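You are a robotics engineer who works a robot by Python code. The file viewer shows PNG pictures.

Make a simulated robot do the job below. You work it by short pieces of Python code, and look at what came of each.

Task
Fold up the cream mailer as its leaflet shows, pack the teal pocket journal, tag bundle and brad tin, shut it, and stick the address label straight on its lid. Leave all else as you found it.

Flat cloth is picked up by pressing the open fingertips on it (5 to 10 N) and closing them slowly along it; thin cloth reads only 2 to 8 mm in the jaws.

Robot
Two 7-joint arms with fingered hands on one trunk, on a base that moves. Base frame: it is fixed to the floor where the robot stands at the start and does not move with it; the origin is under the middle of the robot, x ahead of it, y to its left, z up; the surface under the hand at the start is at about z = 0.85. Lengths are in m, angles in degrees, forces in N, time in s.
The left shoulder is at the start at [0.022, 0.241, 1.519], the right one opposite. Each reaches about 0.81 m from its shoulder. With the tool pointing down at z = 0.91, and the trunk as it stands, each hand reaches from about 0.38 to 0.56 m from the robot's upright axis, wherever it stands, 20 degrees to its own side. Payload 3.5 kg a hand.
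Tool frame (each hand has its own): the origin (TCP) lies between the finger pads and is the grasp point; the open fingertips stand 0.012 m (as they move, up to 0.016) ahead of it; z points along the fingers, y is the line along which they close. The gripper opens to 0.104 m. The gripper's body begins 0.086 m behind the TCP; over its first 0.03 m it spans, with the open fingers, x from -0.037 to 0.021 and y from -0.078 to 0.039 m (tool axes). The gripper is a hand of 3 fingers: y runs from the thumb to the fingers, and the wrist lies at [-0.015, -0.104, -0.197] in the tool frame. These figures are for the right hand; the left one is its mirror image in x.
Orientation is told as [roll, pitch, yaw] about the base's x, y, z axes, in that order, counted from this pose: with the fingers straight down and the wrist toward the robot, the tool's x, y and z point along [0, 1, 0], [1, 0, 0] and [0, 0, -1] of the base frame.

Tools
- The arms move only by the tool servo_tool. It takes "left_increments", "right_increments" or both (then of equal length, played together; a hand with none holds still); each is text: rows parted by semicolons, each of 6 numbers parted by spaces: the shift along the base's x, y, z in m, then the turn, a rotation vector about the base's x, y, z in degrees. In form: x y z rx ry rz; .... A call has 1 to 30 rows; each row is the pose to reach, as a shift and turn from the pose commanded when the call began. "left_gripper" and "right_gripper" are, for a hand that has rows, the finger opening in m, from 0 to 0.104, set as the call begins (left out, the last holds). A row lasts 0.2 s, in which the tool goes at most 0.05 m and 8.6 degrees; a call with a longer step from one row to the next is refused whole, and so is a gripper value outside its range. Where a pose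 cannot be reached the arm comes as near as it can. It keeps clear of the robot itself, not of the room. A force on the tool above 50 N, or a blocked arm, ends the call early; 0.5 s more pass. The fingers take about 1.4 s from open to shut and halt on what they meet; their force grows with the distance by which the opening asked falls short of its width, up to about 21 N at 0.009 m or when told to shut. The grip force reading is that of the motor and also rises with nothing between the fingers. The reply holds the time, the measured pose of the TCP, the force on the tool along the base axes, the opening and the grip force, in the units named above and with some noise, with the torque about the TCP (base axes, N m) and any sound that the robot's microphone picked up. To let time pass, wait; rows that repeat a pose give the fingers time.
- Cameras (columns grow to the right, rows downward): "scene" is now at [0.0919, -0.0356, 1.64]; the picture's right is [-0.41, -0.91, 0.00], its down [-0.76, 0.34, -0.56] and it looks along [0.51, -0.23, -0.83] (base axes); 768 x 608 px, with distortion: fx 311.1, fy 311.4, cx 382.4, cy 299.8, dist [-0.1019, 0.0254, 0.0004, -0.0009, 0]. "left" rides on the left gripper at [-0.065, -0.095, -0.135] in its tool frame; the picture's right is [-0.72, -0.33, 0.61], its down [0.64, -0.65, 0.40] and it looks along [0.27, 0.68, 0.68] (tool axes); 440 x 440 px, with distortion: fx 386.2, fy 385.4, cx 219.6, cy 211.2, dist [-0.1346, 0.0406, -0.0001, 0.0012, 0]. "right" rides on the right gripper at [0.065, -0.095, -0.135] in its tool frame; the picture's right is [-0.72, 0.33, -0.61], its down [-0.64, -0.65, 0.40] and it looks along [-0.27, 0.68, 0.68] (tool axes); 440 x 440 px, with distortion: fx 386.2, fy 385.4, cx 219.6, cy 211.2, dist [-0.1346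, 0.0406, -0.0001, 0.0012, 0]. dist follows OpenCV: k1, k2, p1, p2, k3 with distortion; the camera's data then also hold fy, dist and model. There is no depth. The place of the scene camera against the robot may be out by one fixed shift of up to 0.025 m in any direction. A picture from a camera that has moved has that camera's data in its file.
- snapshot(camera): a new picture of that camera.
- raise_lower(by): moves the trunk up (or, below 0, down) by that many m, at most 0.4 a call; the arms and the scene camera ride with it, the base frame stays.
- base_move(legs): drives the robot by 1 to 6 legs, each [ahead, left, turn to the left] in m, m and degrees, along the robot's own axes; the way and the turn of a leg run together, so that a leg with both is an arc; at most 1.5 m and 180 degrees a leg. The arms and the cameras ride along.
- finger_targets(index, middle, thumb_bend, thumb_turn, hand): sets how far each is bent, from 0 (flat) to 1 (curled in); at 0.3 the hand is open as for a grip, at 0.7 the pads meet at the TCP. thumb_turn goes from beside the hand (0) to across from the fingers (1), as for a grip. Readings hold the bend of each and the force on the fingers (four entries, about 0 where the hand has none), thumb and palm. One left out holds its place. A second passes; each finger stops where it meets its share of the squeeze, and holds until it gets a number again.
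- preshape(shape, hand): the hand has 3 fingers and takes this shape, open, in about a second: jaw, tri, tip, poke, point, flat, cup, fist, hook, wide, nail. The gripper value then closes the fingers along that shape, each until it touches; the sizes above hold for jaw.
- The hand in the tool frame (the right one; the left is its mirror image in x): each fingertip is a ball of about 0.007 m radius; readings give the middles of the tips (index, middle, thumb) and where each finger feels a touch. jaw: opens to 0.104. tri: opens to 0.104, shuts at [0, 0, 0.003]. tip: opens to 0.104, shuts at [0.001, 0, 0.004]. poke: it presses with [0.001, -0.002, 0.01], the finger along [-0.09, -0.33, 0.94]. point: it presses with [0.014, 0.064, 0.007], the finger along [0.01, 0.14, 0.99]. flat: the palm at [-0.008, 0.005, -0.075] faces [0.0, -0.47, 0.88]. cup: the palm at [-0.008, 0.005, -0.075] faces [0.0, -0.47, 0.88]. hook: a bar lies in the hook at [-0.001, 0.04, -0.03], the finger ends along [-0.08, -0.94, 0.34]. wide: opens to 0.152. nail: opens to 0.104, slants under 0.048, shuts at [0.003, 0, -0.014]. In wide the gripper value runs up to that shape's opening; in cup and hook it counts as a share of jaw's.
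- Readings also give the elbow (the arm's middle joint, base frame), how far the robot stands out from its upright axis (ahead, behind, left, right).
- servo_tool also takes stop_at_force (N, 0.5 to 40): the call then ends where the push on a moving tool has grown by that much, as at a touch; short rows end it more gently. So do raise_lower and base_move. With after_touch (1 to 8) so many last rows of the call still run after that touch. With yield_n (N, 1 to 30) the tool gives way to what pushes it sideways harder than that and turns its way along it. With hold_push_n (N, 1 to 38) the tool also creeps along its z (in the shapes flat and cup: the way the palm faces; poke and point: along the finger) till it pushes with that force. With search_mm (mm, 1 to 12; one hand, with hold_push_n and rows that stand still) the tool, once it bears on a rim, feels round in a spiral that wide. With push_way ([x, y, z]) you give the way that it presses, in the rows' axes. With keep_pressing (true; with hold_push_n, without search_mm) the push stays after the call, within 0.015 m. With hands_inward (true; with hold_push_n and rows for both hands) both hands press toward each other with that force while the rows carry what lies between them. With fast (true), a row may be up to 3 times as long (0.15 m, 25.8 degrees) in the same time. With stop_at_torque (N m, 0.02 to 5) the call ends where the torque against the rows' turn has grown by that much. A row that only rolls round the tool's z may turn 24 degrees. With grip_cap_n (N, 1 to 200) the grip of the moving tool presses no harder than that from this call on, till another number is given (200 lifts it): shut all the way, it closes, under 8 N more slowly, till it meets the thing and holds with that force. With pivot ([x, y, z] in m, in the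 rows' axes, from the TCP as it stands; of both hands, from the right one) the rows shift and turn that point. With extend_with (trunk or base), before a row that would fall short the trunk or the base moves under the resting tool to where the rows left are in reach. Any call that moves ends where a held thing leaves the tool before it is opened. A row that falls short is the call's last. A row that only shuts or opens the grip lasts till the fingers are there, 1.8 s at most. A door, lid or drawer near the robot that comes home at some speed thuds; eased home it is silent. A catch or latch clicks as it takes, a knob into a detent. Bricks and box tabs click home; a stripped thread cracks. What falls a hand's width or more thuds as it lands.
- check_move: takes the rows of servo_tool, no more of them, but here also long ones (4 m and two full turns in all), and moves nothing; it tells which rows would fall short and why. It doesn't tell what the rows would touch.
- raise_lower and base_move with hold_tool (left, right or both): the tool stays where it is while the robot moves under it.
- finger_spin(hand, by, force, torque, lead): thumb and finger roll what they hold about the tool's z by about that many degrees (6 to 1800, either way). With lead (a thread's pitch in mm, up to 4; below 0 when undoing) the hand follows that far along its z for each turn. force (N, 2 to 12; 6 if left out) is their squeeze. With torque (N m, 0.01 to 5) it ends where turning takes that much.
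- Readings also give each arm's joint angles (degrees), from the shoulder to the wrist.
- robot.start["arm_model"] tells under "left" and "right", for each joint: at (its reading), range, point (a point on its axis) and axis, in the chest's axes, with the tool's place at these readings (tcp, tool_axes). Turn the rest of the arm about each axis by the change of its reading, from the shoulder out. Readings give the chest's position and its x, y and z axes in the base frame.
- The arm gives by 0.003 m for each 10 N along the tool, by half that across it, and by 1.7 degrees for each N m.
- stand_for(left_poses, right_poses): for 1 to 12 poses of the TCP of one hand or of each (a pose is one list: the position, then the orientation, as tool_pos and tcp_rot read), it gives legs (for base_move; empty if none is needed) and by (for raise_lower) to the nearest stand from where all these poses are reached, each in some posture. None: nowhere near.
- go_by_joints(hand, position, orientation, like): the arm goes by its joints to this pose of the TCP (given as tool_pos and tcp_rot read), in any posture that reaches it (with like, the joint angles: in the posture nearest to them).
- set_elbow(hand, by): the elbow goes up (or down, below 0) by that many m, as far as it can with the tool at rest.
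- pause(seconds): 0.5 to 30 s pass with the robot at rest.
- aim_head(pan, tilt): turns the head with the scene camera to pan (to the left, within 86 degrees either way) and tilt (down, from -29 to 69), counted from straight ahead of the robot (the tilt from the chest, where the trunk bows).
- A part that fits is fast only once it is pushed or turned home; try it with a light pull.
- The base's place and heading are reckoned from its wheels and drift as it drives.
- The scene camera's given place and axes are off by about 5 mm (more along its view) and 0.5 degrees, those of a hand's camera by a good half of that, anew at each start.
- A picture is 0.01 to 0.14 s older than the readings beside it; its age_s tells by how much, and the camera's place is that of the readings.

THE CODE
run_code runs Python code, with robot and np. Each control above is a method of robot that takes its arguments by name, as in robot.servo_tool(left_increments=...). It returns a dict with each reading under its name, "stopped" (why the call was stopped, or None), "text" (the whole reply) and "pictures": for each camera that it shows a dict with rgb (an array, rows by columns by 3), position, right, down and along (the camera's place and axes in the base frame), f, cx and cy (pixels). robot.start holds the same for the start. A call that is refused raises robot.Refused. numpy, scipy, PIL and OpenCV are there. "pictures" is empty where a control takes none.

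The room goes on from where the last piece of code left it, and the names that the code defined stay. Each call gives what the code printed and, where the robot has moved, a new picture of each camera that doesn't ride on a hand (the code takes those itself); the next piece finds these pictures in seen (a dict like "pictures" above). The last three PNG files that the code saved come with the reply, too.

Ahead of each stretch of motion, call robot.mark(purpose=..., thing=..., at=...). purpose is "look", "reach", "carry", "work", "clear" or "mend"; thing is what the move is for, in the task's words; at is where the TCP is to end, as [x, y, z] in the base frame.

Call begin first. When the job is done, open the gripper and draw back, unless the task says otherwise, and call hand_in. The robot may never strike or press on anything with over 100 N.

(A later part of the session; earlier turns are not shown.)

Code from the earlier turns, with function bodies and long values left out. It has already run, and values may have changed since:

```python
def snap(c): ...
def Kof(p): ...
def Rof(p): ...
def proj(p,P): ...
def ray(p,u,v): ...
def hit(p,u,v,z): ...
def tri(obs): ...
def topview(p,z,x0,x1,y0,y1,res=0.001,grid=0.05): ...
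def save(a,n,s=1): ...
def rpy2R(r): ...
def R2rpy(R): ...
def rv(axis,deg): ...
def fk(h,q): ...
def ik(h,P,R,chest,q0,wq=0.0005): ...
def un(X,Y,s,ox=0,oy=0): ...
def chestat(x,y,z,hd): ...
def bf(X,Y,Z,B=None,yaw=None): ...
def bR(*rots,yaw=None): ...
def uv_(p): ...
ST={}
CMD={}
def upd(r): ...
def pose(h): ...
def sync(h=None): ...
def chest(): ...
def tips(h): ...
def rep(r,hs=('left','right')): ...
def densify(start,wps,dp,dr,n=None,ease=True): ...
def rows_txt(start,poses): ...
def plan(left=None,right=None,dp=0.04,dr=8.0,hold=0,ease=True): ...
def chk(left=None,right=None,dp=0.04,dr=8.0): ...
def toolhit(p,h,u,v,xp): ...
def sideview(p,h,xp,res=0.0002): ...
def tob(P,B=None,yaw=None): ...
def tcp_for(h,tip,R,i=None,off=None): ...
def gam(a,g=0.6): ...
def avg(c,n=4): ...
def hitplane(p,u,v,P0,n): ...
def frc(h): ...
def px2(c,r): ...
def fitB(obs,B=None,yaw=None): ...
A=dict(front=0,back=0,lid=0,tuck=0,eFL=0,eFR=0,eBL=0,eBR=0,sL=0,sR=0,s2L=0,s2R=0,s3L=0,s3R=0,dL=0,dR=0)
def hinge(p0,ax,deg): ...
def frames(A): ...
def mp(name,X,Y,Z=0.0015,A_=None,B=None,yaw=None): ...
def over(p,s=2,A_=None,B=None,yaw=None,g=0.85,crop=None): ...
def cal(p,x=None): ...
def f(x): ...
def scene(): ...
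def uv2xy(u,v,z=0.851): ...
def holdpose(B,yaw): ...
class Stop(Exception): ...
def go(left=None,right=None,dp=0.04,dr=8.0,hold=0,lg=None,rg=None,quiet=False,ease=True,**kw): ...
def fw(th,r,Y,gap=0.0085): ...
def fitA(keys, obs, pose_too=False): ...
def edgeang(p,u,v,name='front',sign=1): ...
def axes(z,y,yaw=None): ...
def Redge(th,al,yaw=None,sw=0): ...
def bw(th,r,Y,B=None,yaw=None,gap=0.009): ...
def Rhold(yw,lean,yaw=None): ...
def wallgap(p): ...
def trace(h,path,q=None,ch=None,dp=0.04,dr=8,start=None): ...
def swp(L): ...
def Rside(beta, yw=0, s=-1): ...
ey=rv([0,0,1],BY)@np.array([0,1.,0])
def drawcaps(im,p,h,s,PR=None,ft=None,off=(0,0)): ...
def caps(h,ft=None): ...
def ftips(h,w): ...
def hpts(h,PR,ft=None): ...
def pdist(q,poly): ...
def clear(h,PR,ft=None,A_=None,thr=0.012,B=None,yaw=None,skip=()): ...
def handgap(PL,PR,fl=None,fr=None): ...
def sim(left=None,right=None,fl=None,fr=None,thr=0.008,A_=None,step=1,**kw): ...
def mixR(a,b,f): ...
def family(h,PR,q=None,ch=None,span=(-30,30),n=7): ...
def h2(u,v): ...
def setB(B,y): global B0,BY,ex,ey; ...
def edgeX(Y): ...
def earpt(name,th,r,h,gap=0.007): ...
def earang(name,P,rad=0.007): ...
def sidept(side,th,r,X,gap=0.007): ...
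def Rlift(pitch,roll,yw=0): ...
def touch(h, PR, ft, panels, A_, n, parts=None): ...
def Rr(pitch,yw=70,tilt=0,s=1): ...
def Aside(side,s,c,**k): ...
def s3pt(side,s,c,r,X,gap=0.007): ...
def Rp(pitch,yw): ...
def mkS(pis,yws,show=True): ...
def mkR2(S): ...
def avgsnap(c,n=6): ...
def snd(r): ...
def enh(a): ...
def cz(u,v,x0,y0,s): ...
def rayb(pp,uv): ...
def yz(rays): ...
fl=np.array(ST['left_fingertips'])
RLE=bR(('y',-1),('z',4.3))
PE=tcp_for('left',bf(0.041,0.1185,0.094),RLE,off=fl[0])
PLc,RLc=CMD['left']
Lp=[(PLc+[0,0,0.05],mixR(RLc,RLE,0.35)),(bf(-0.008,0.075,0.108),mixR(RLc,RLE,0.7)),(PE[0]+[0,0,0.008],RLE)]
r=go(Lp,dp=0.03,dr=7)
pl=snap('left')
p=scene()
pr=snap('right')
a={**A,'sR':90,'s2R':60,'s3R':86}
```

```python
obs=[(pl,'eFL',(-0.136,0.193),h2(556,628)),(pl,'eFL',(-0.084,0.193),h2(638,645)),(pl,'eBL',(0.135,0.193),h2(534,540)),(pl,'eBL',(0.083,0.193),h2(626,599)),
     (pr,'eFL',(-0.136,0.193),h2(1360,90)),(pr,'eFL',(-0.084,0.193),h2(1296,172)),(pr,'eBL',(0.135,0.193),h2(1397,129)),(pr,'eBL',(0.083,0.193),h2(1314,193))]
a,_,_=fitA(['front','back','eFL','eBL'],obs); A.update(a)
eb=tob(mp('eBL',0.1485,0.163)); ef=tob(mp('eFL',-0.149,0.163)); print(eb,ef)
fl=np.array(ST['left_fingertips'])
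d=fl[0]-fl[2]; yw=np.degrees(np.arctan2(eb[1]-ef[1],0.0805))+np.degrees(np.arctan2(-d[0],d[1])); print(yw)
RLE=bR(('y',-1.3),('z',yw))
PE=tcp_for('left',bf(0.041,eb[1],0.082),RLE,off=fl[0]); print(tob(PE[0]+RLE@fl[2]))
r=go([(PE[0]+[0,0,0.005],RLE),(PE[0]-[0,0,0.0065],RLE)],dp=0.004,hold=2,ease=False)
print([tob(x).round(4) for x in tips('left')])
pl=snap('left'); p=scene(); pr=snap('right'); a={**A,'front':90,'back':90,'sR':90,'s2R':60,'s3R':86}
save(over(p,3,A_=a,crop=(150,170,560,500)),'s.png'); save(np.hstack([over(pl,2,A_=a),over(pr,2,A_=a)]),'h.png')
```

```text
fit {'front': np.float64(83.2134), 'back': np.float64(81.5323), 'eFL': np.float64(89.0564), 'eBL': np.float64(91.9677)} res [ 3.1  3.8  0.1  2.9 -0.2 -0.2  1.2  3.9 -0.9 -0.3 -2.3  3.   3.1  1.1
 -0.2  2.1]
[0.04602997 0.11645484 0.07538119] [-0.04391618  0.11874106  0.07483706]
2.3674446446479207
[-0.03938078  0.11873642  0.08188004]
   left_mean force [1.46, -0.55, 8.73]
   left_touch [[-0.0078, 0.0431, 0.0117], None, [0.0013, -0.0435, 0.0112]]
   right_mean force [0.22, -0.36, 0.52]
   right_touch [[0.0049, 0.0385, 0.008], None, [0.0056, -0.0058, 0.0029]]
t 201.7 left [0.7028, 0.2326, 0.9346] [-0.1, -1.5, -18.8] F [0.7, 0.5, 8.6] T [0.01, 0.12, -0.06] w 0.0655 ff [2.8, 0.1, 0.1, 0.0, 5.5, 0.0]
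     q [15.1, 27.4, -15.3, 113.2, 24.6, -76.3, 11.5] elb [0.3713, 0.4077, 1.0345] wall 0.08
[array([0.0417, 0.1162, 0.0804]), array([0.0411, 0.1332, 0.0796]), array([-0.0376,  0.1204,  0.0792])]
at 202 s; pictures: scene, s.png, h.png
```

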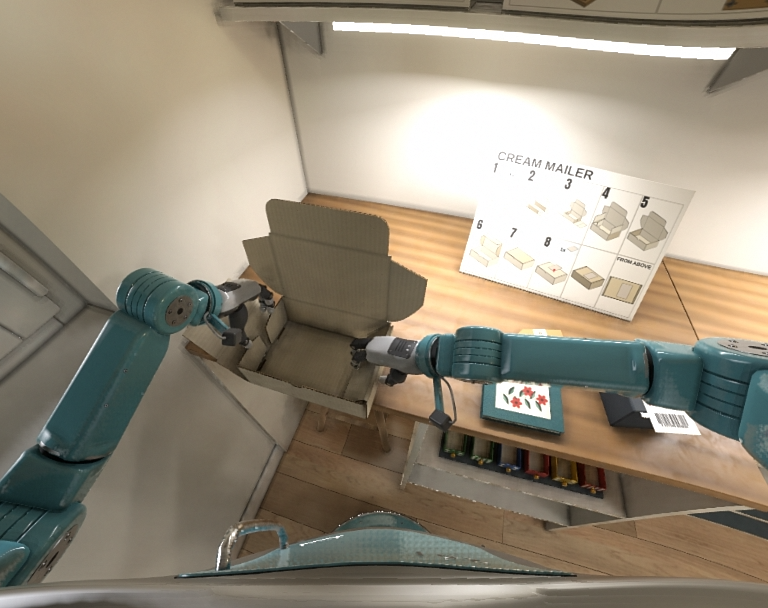

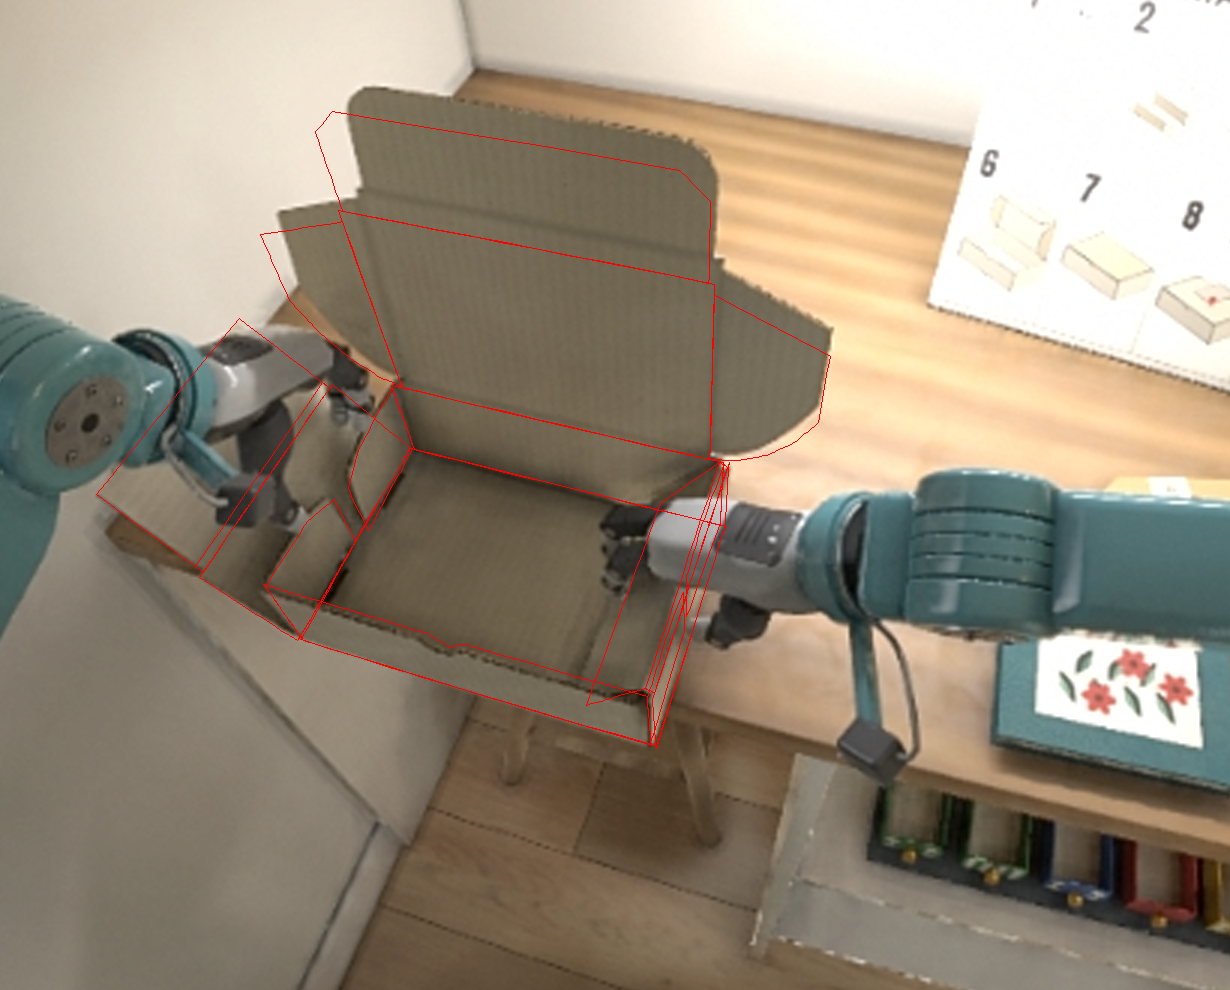

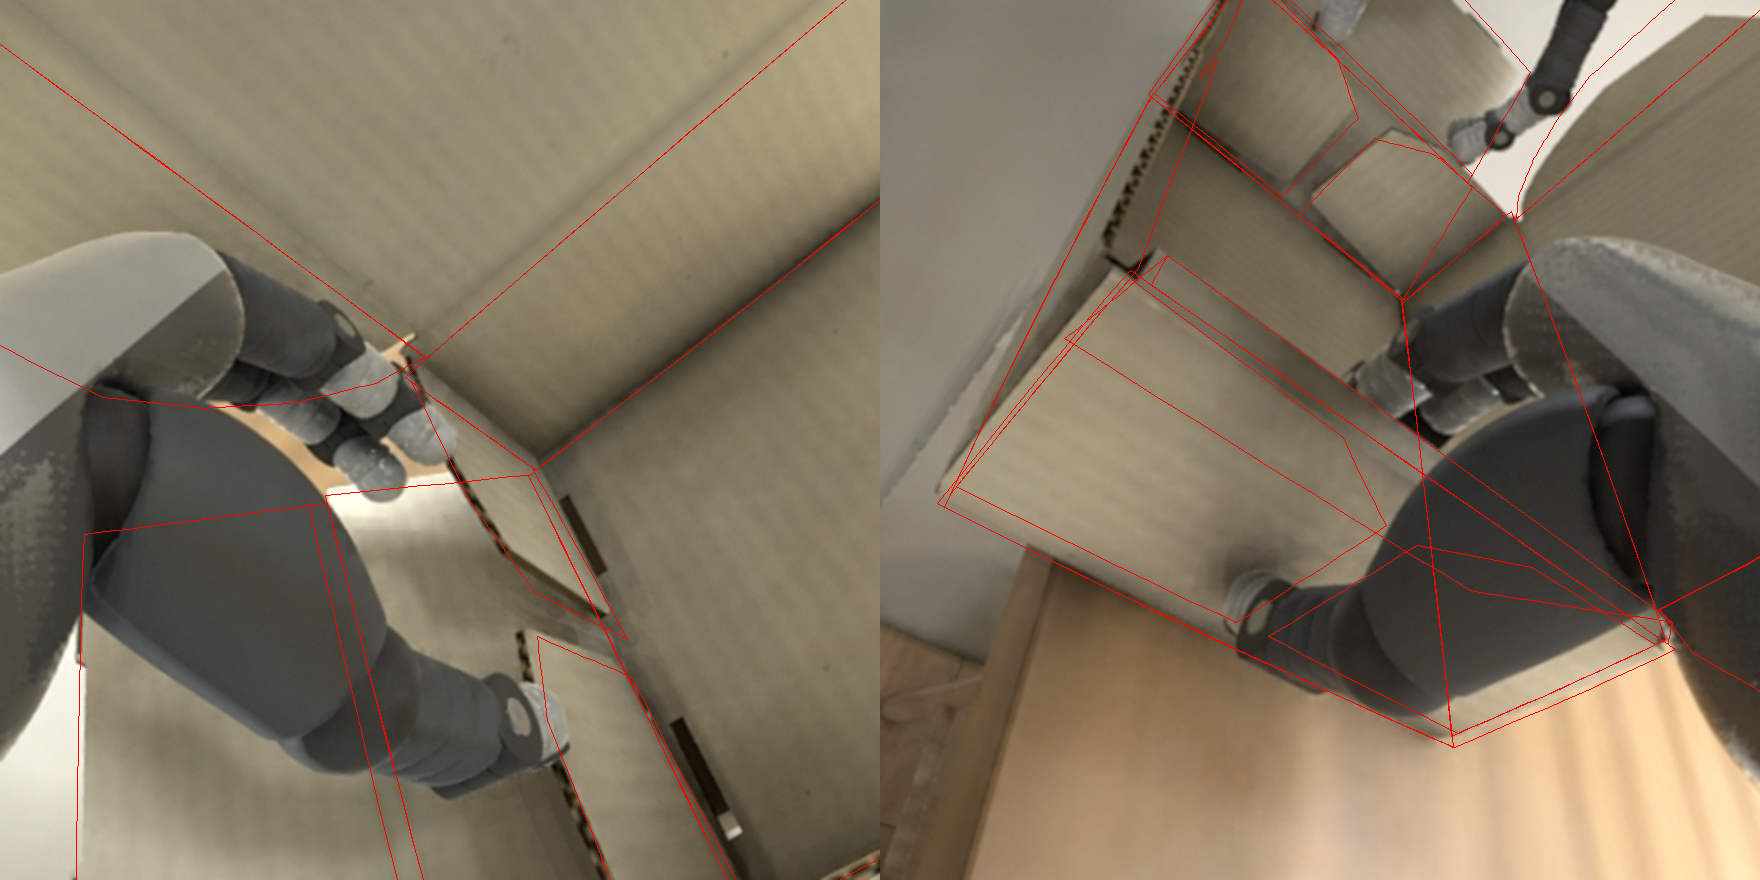

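```python
Pn,Rn=CMD['left']; Rn2=rv(ey,2.2)@Rn
r=go([(Pn-[0,0,0.0045],Rn2)],dp=0.002,hold=2,ease=False)
print([tob(x).round(4) for x in tips('left')])
pl=snap('left'); p=scene(); pr=snap('right'); a={**A,'front':90,'back':90,'sR':90,'s2R':60,'s3R':86}
save(over(p,3,A_=a,crop=(150,170,560,500)),'s.png'); save(np.hstack([over(pl,2,A_=a),over(pr,2,A_=a)]),'h.png')
```

```text
left_mean force [-1.95, 0.44, 11.57]
   left_touch [[-0.007, 0.045, 0.0111], None, [0.0005, -0.0438, 0.0111]]
   right_mean force [0.01, -0.69, 0.58]
   right_touch [[0.0059, 0.0376, 0.0081], None, [0.0054, -0.0058, 0.0023]]
t 204.6 left [0.7016, 0.2318, 0.9302] [0.0, 0.2, -18.9] F [-0.5, -0.1, 11.5] T [-0.08, 0.0, -0.02] w 0.0684 ff [6.1, 0.1, 0.0, 0.0, 5.8, 0.0]
     q [16.1, 27.2, -15.9, 112.1, 24.9, -77.8, 11.4] elb [0.3748, 0.4048, 1.0384] wall 0.09
[array([0.0433, 0.1149, 0.0752]), array([0.0401, 0.1319, 0.0741]), array([-0.0387,  0.1181,  0.0756])]
at 205 s; pictures: scene, s.png, h.png
```

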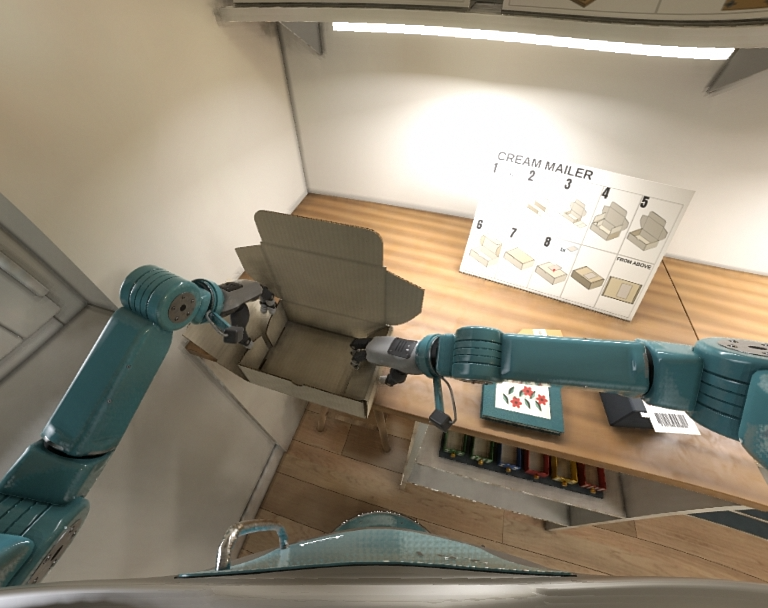

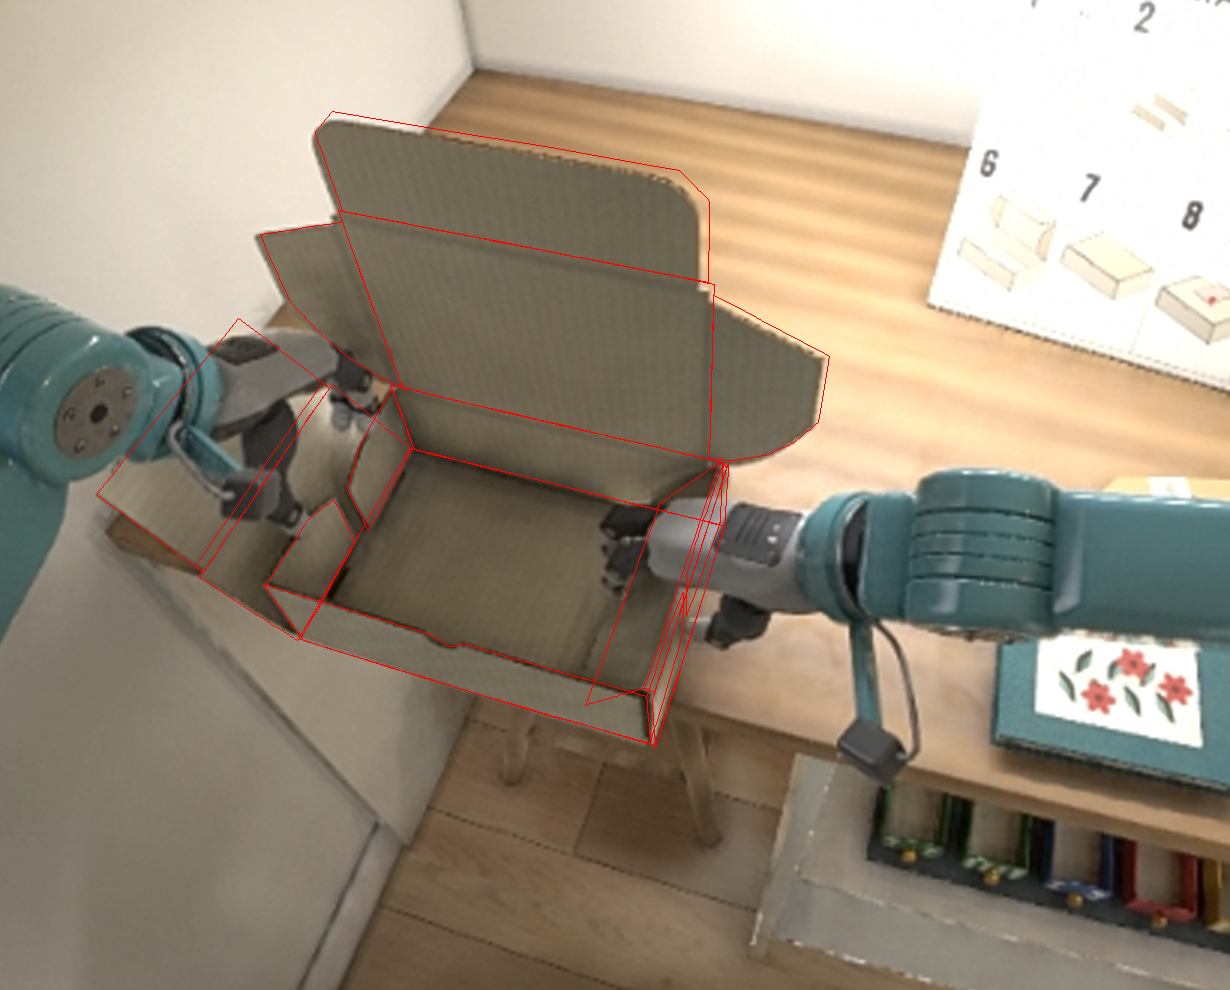

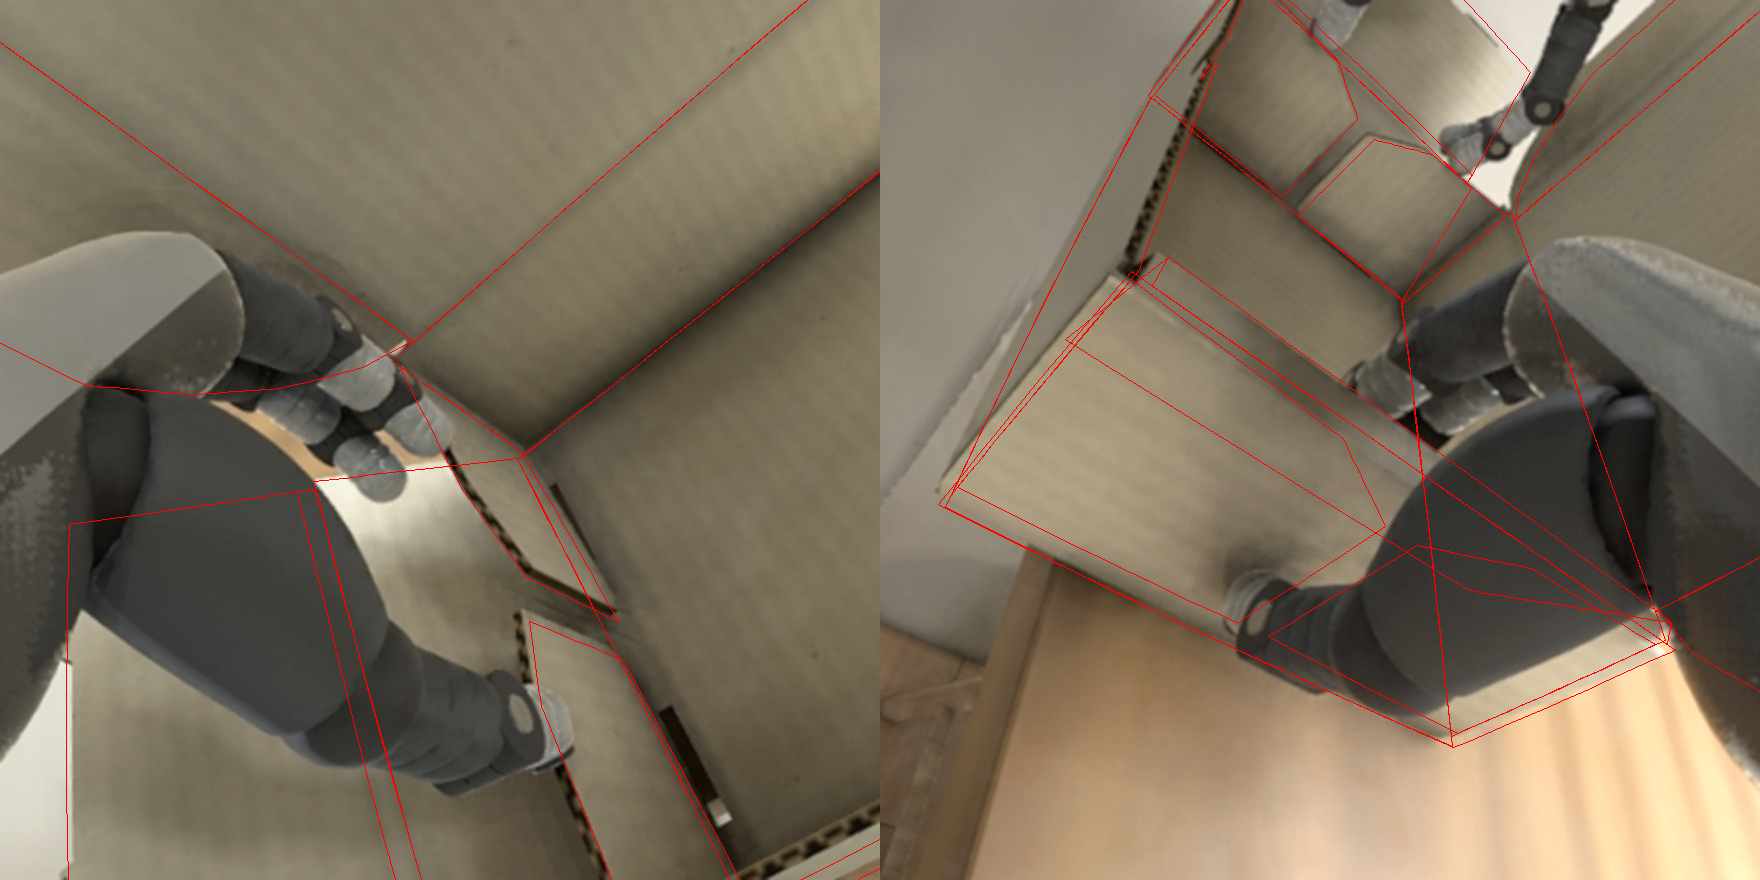

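```python
robot.mark(purpose='work',thing='cream mailer right roll flap',at=pose('right')[0].round(3).tolist())
r=upd(robot.finger_targets(hand='right',index=0.72,middle=0.72,thumb_bend=0.68)); rep(r); snd(r); print(r['right_bend'],[tob(x).round(3) for x in tips('right')])
pl=snap('left'); p=scene(); pr=snap('right'); a={**A,'front':90,'back':90,'sR':90,'s2R':90,'s3R':90}
save(over(p,3,A_=a,crop=(150,170,560,500)),'s.png'); save(np.hstack([over(pl,2,A_=a),over(pr,2,A_=a)]),'h.png')
save(enh(pr['rgb'][90:260,10:230]),'b.png',6)
```

```text
left_mean force [0.92, -0.29, 11.02]
   left_touch [[-0.0065, 0.0447, 0.0109], None, [0.0, -0.046, 0.0103]]
   right_mean force [-1.53, -1.62, 1.88]
   right_touch [None, [-0.0145, 0.0246, 0.0086], [0.0036, -0.0059, 0.005]]
t 206.2 left [0.7026, 0.2309, 0.9315] [-0.1, -0.1, -18.9] F [3.6, -0.9, 10.2] T [0.01, 0.08, 0.0] w 0.0679 ff [4.1, 0.0, 0.1, 0.1, 6.8, 0.0]
     q [16.1, 27.2, -15.9, 112.0, 24.8, -77.5, 11.4] elb [0.3748, 0.4048, 1.0384] wall 0.09
t 206.2 right [0.6054, 0.0119, 0.8843] [0.0, -13.0, 55.7] F [-2.4, -1.8, 2.2] T [-0.06, 0.06, 0.04] w 0.0252 ff [0.1, 1.9, 0.1, 0.0, 4.7, 0.1]
     q [54.5, 34.1, -90.7, 105.5, 29.2, -30.9, 29.5] elb [0.4255, -0.3625, 1.1277] 
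[]
[0.52, 0.5, 0.68, 1.0] [array([-0.008, -0.09 ,  0.034]), array([ 0.011, -0.093,  0.032]), array([-0.014, -0.129,  0.029])]
at 207 s; pictures: scene, s.png, h.png, b.png
```

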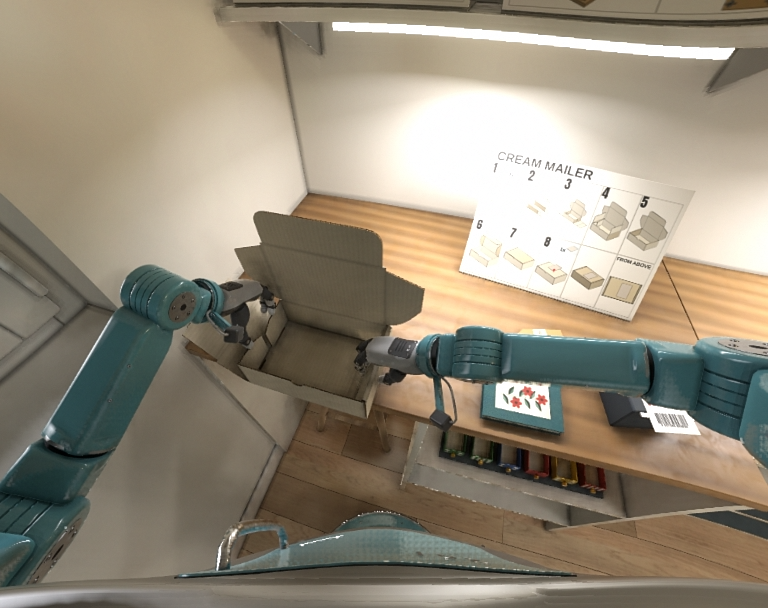

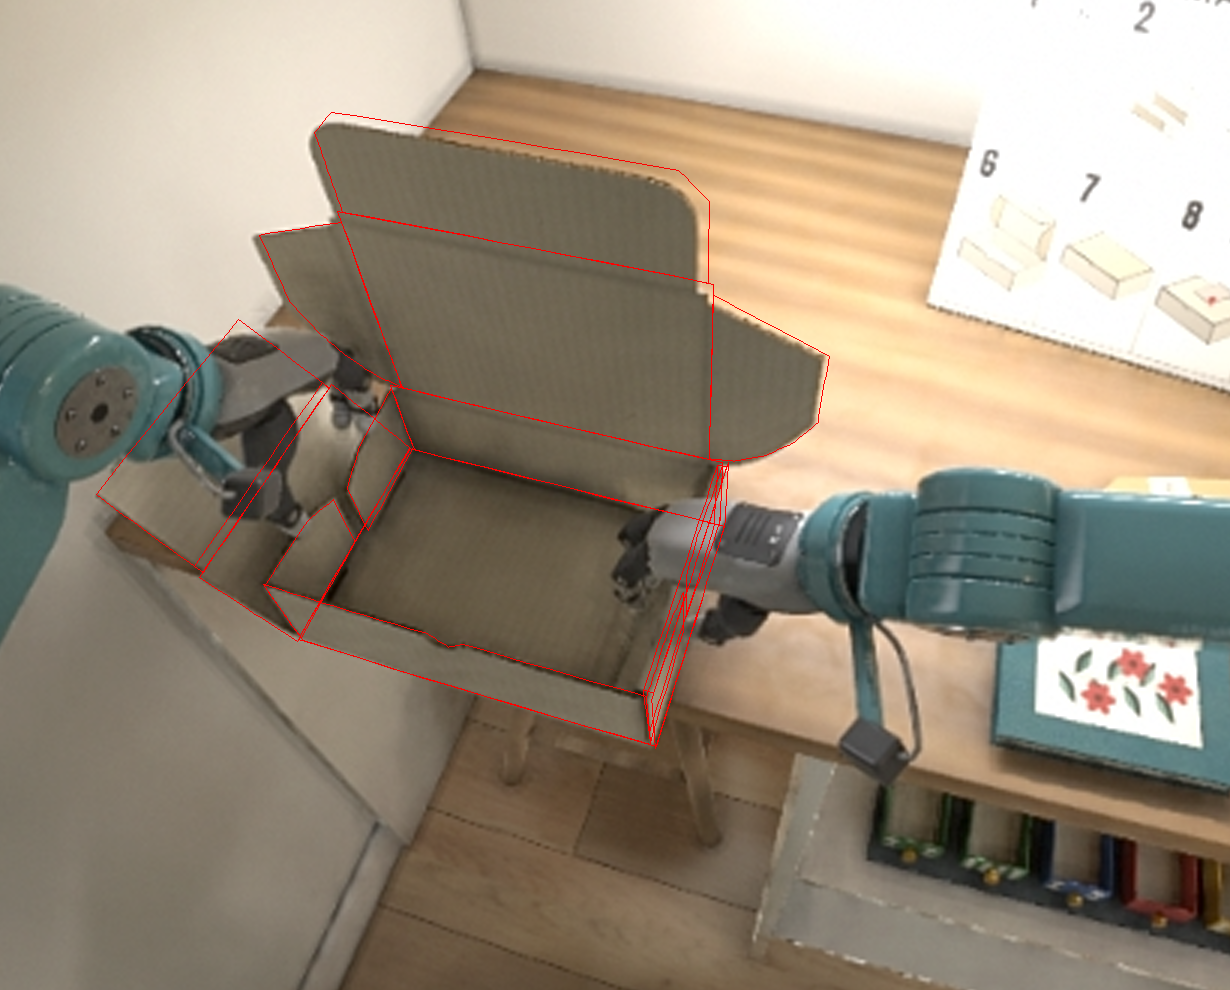

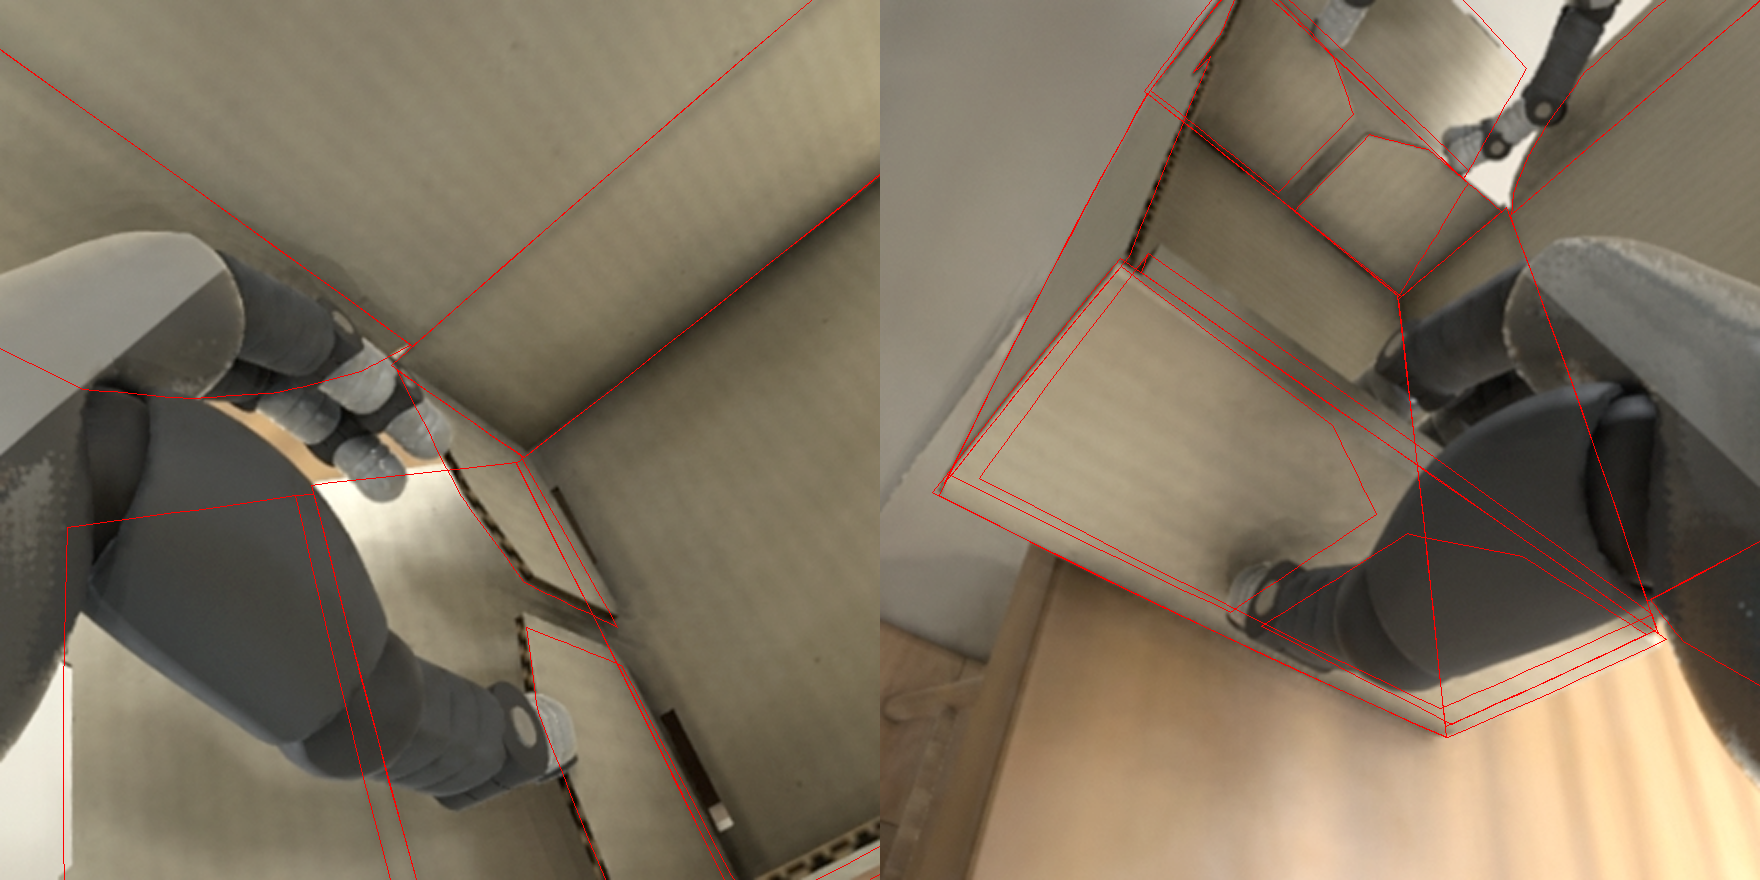

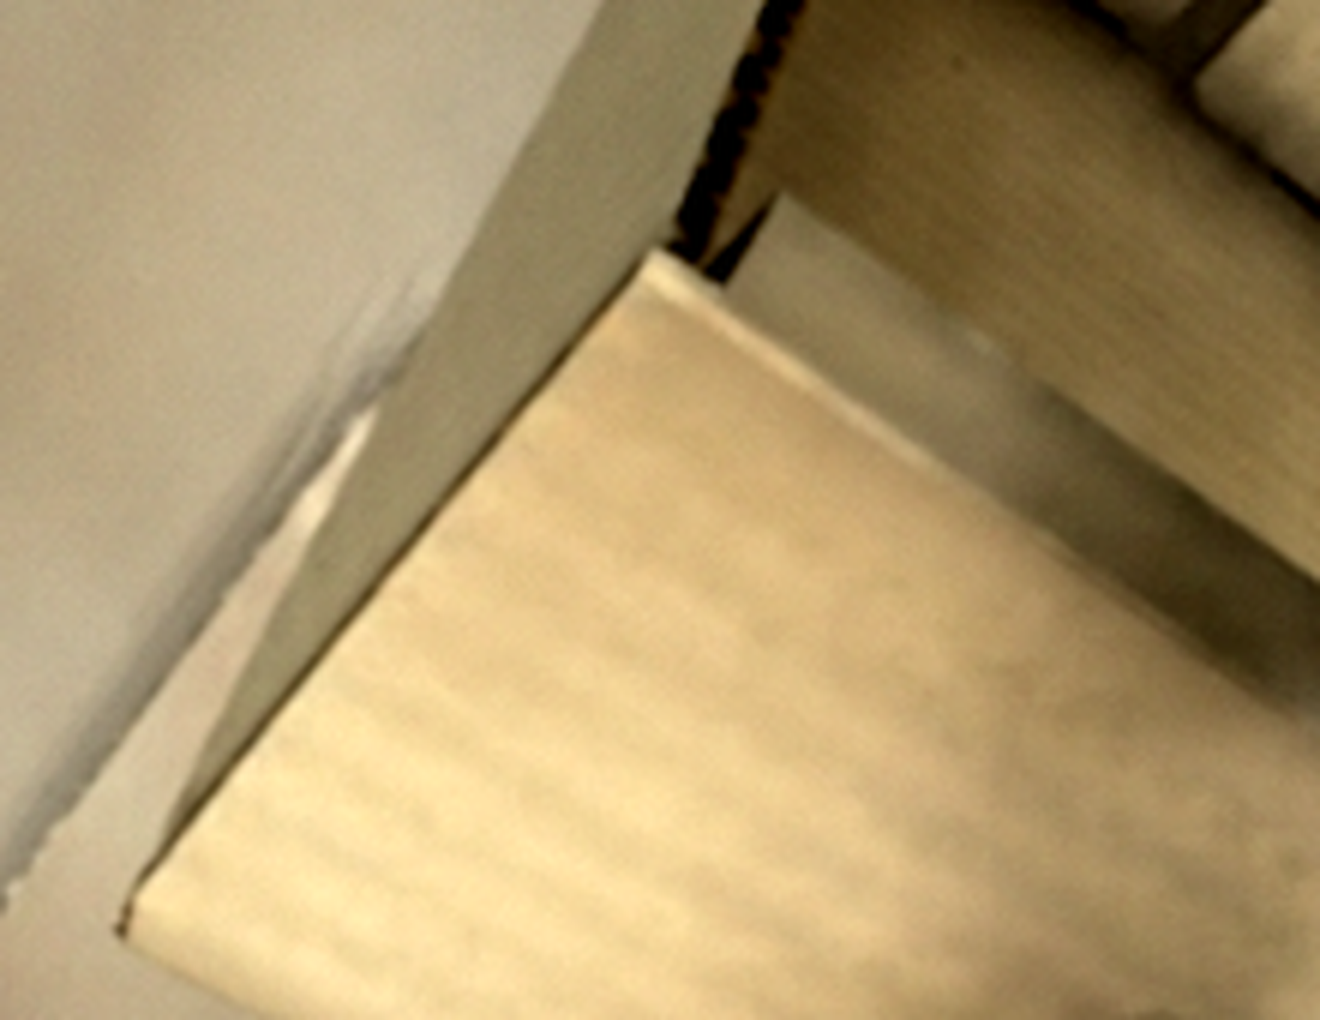

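```python
r=upd(robot.pause(seconds=1.0)); rep(r,('right',)); snd(r); print(r['right_bend'],[tob(x).round(3) for x in tips('right')])
pl=snap('left'); p=scene(); pr=snap('right')
save(over(p,3,A_=a,crop=(150,170,560,500)),'s.png'); save(enh(p['rgb'][305:425,315:425]),'b.png',9)
```

```text
left_mean force [1.95, -0.47, 9.5]
   left_touch [[-0.0069, 0.0427, 0.0108], None, [-0.0002, -0.0452, 0.0104]]
   right_mean force [-2.04, -2.29, 2.22]
   right_touch [None, [-0.0141, 0.0238, 0.0092], [0.0047, -0.005, 0.0038]]
t 207.9 right [0.6055, 0.0119, 0.8842] [0.0, -13.0, 55.7] F [-2.3, -2.8, 1.3] T [-0.04, 0.01, 0.08] w 0.0248 ff [0.0, 1.7, 0.1, 0.1, 4.5, 0.1]
     q [54.5, 34.1, -90.7, 105.5, 29.2, -30.9, 29.5] elb [0.4255, -0.3625, 1.1277] 
[]
[0.52, 0.5, 0.68, 1.0] [array([-0.008, -0.09 ,  0.034]), array([ 0.011, -0.093,  0.032]), array([-0.014, -0.129,  0.028])]
at 208 s; pictures: scene, s.png, b.png
```

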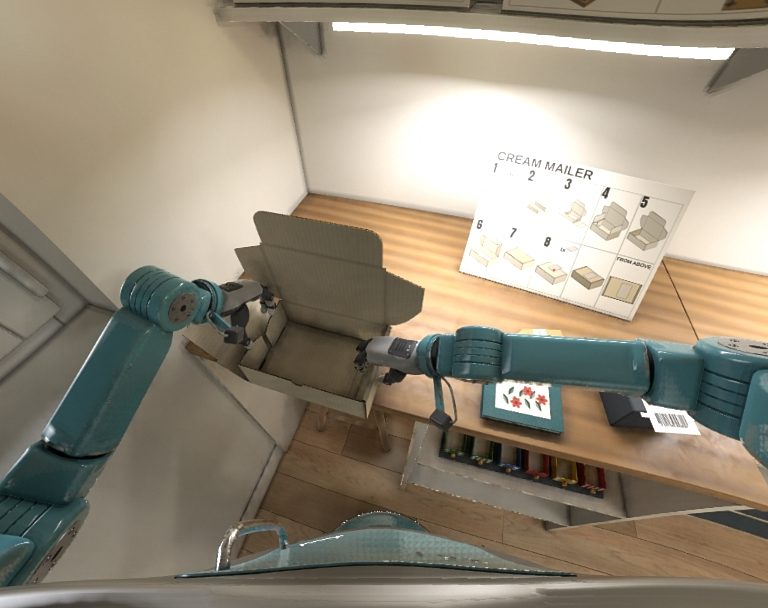

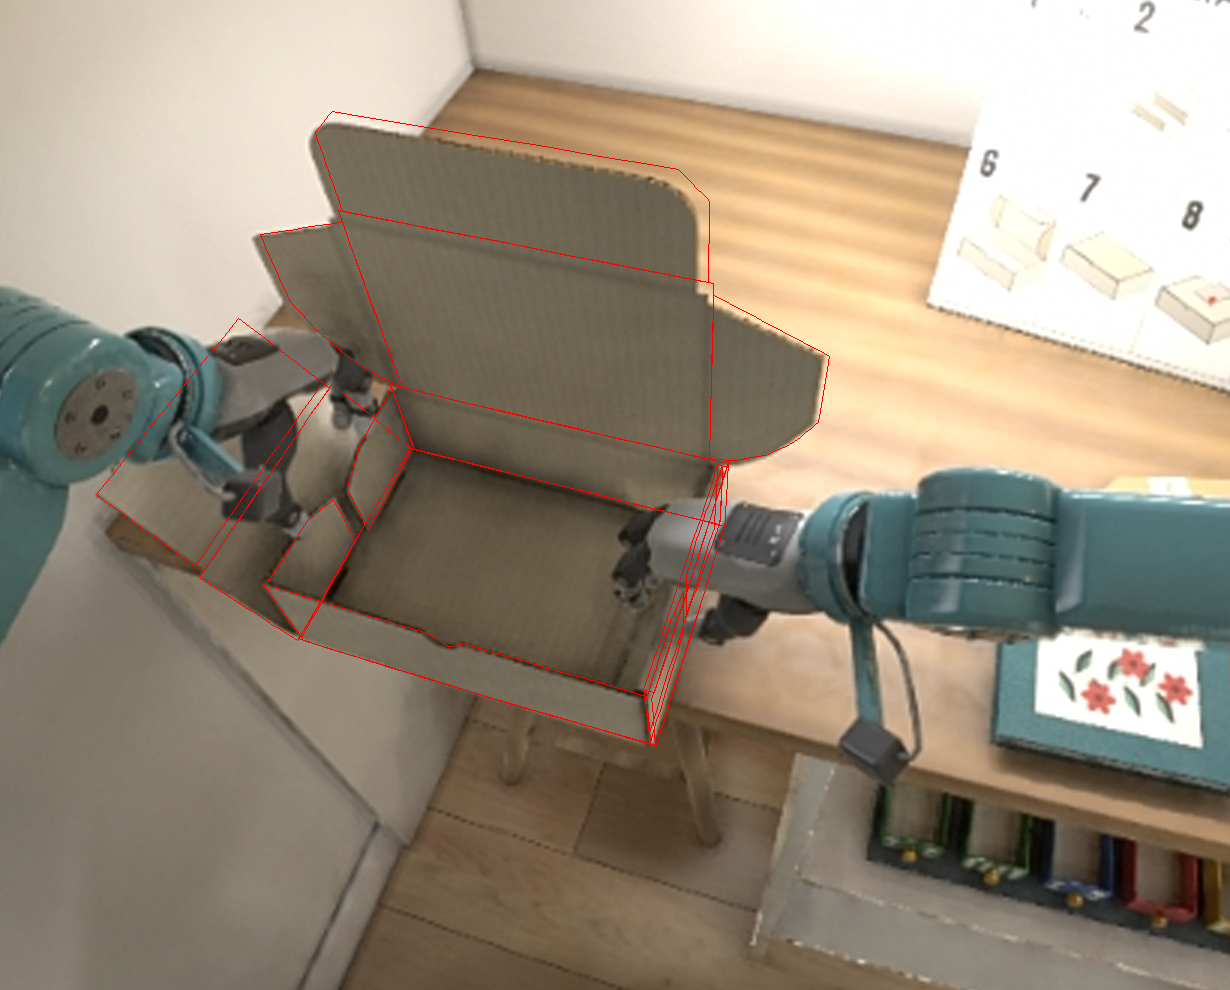

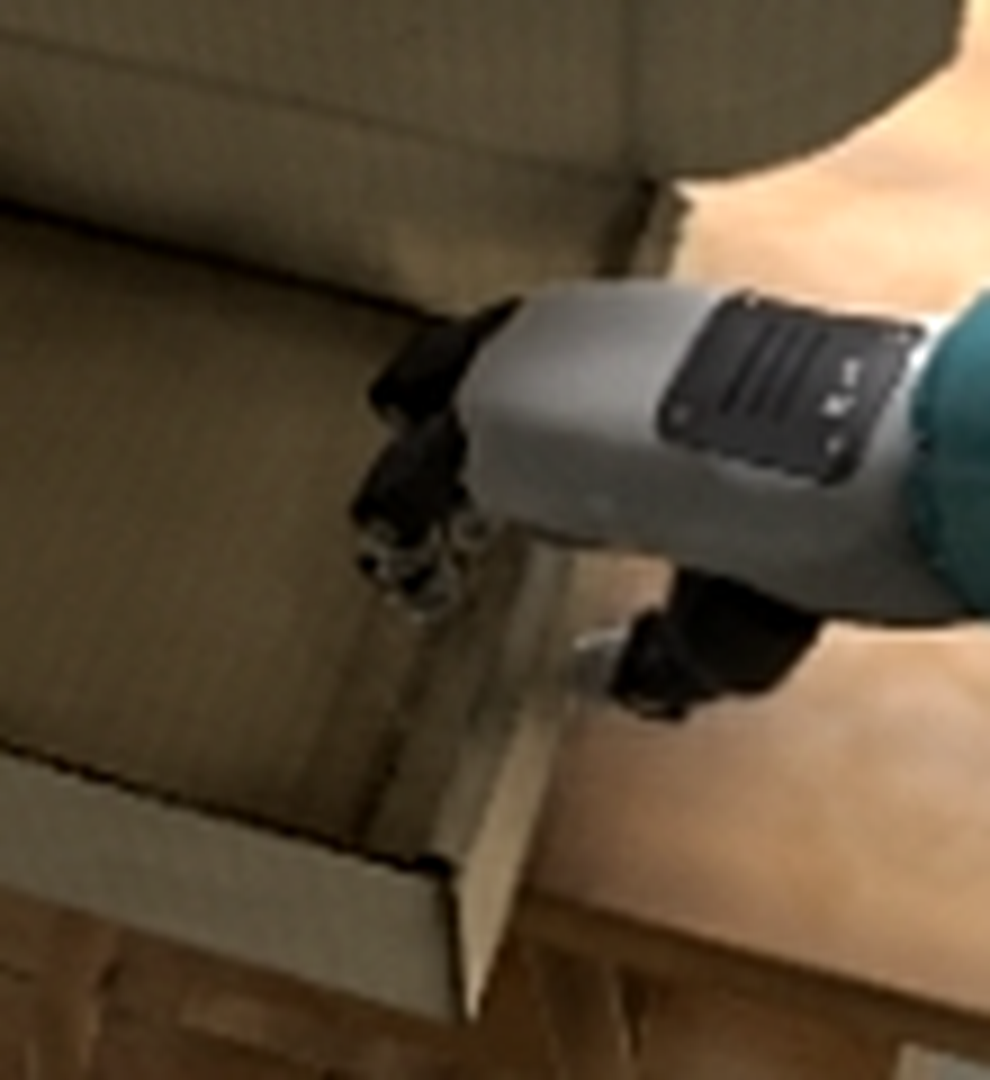

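```python
r=go(right=[(CMD['right'][0]-ey*0.002,CMD['right'][1])],hold=4,rg=0.0)
snd(r); print(r['right_bend'],r['right_grasp_force'],[tob(x).round(3) for x in tips('right')])
p=scene()
save(over(p,3,A_=a,crop=(150,170,560,500)),'s.png'); save(enh(p['rgb'][305:425,315:425]),'b.png',9)
```

```text
left_mean force [1.28, -0.32, 10.36]
   left_touch [[-0.0073, 0.0432, 0.0105], None, [0.0002, -0.0453, 0.0113]]
   right_mean force [-0.11, 0.16, -0.09]
   right_touch [[0.0046, 0.0091, 0.0009], [-0.012, 0.0122, 0.0024], [0.0021, -0.0006, 0.0016]]
t 209.4 right [0.6041, 0.01, 0.8828] [-0.2, -13.0, 55.6] F [-1.0, -2.5, 0.1] T [-0.03, -0.02, 0.04] w 0.0165 ff [5.2, 3.0, 0.1, 0.0, 10.7, 0.0]
     q [54.3, 34.4, -90.7, 105.7, 29.0, -30.8, 29.5] elb [0.4233, -0.3651, 1.1296] 
[]
[0.67, 0.63, 0.66, 1.0] 21.3 [array([-0.012, -0.108,  0.033]), array([ 0.005, -0.108,  0.033]), array([-0.012, -0.128,  0.03 ])]
at 210 s; pictures: scene, s.png, b.png
```

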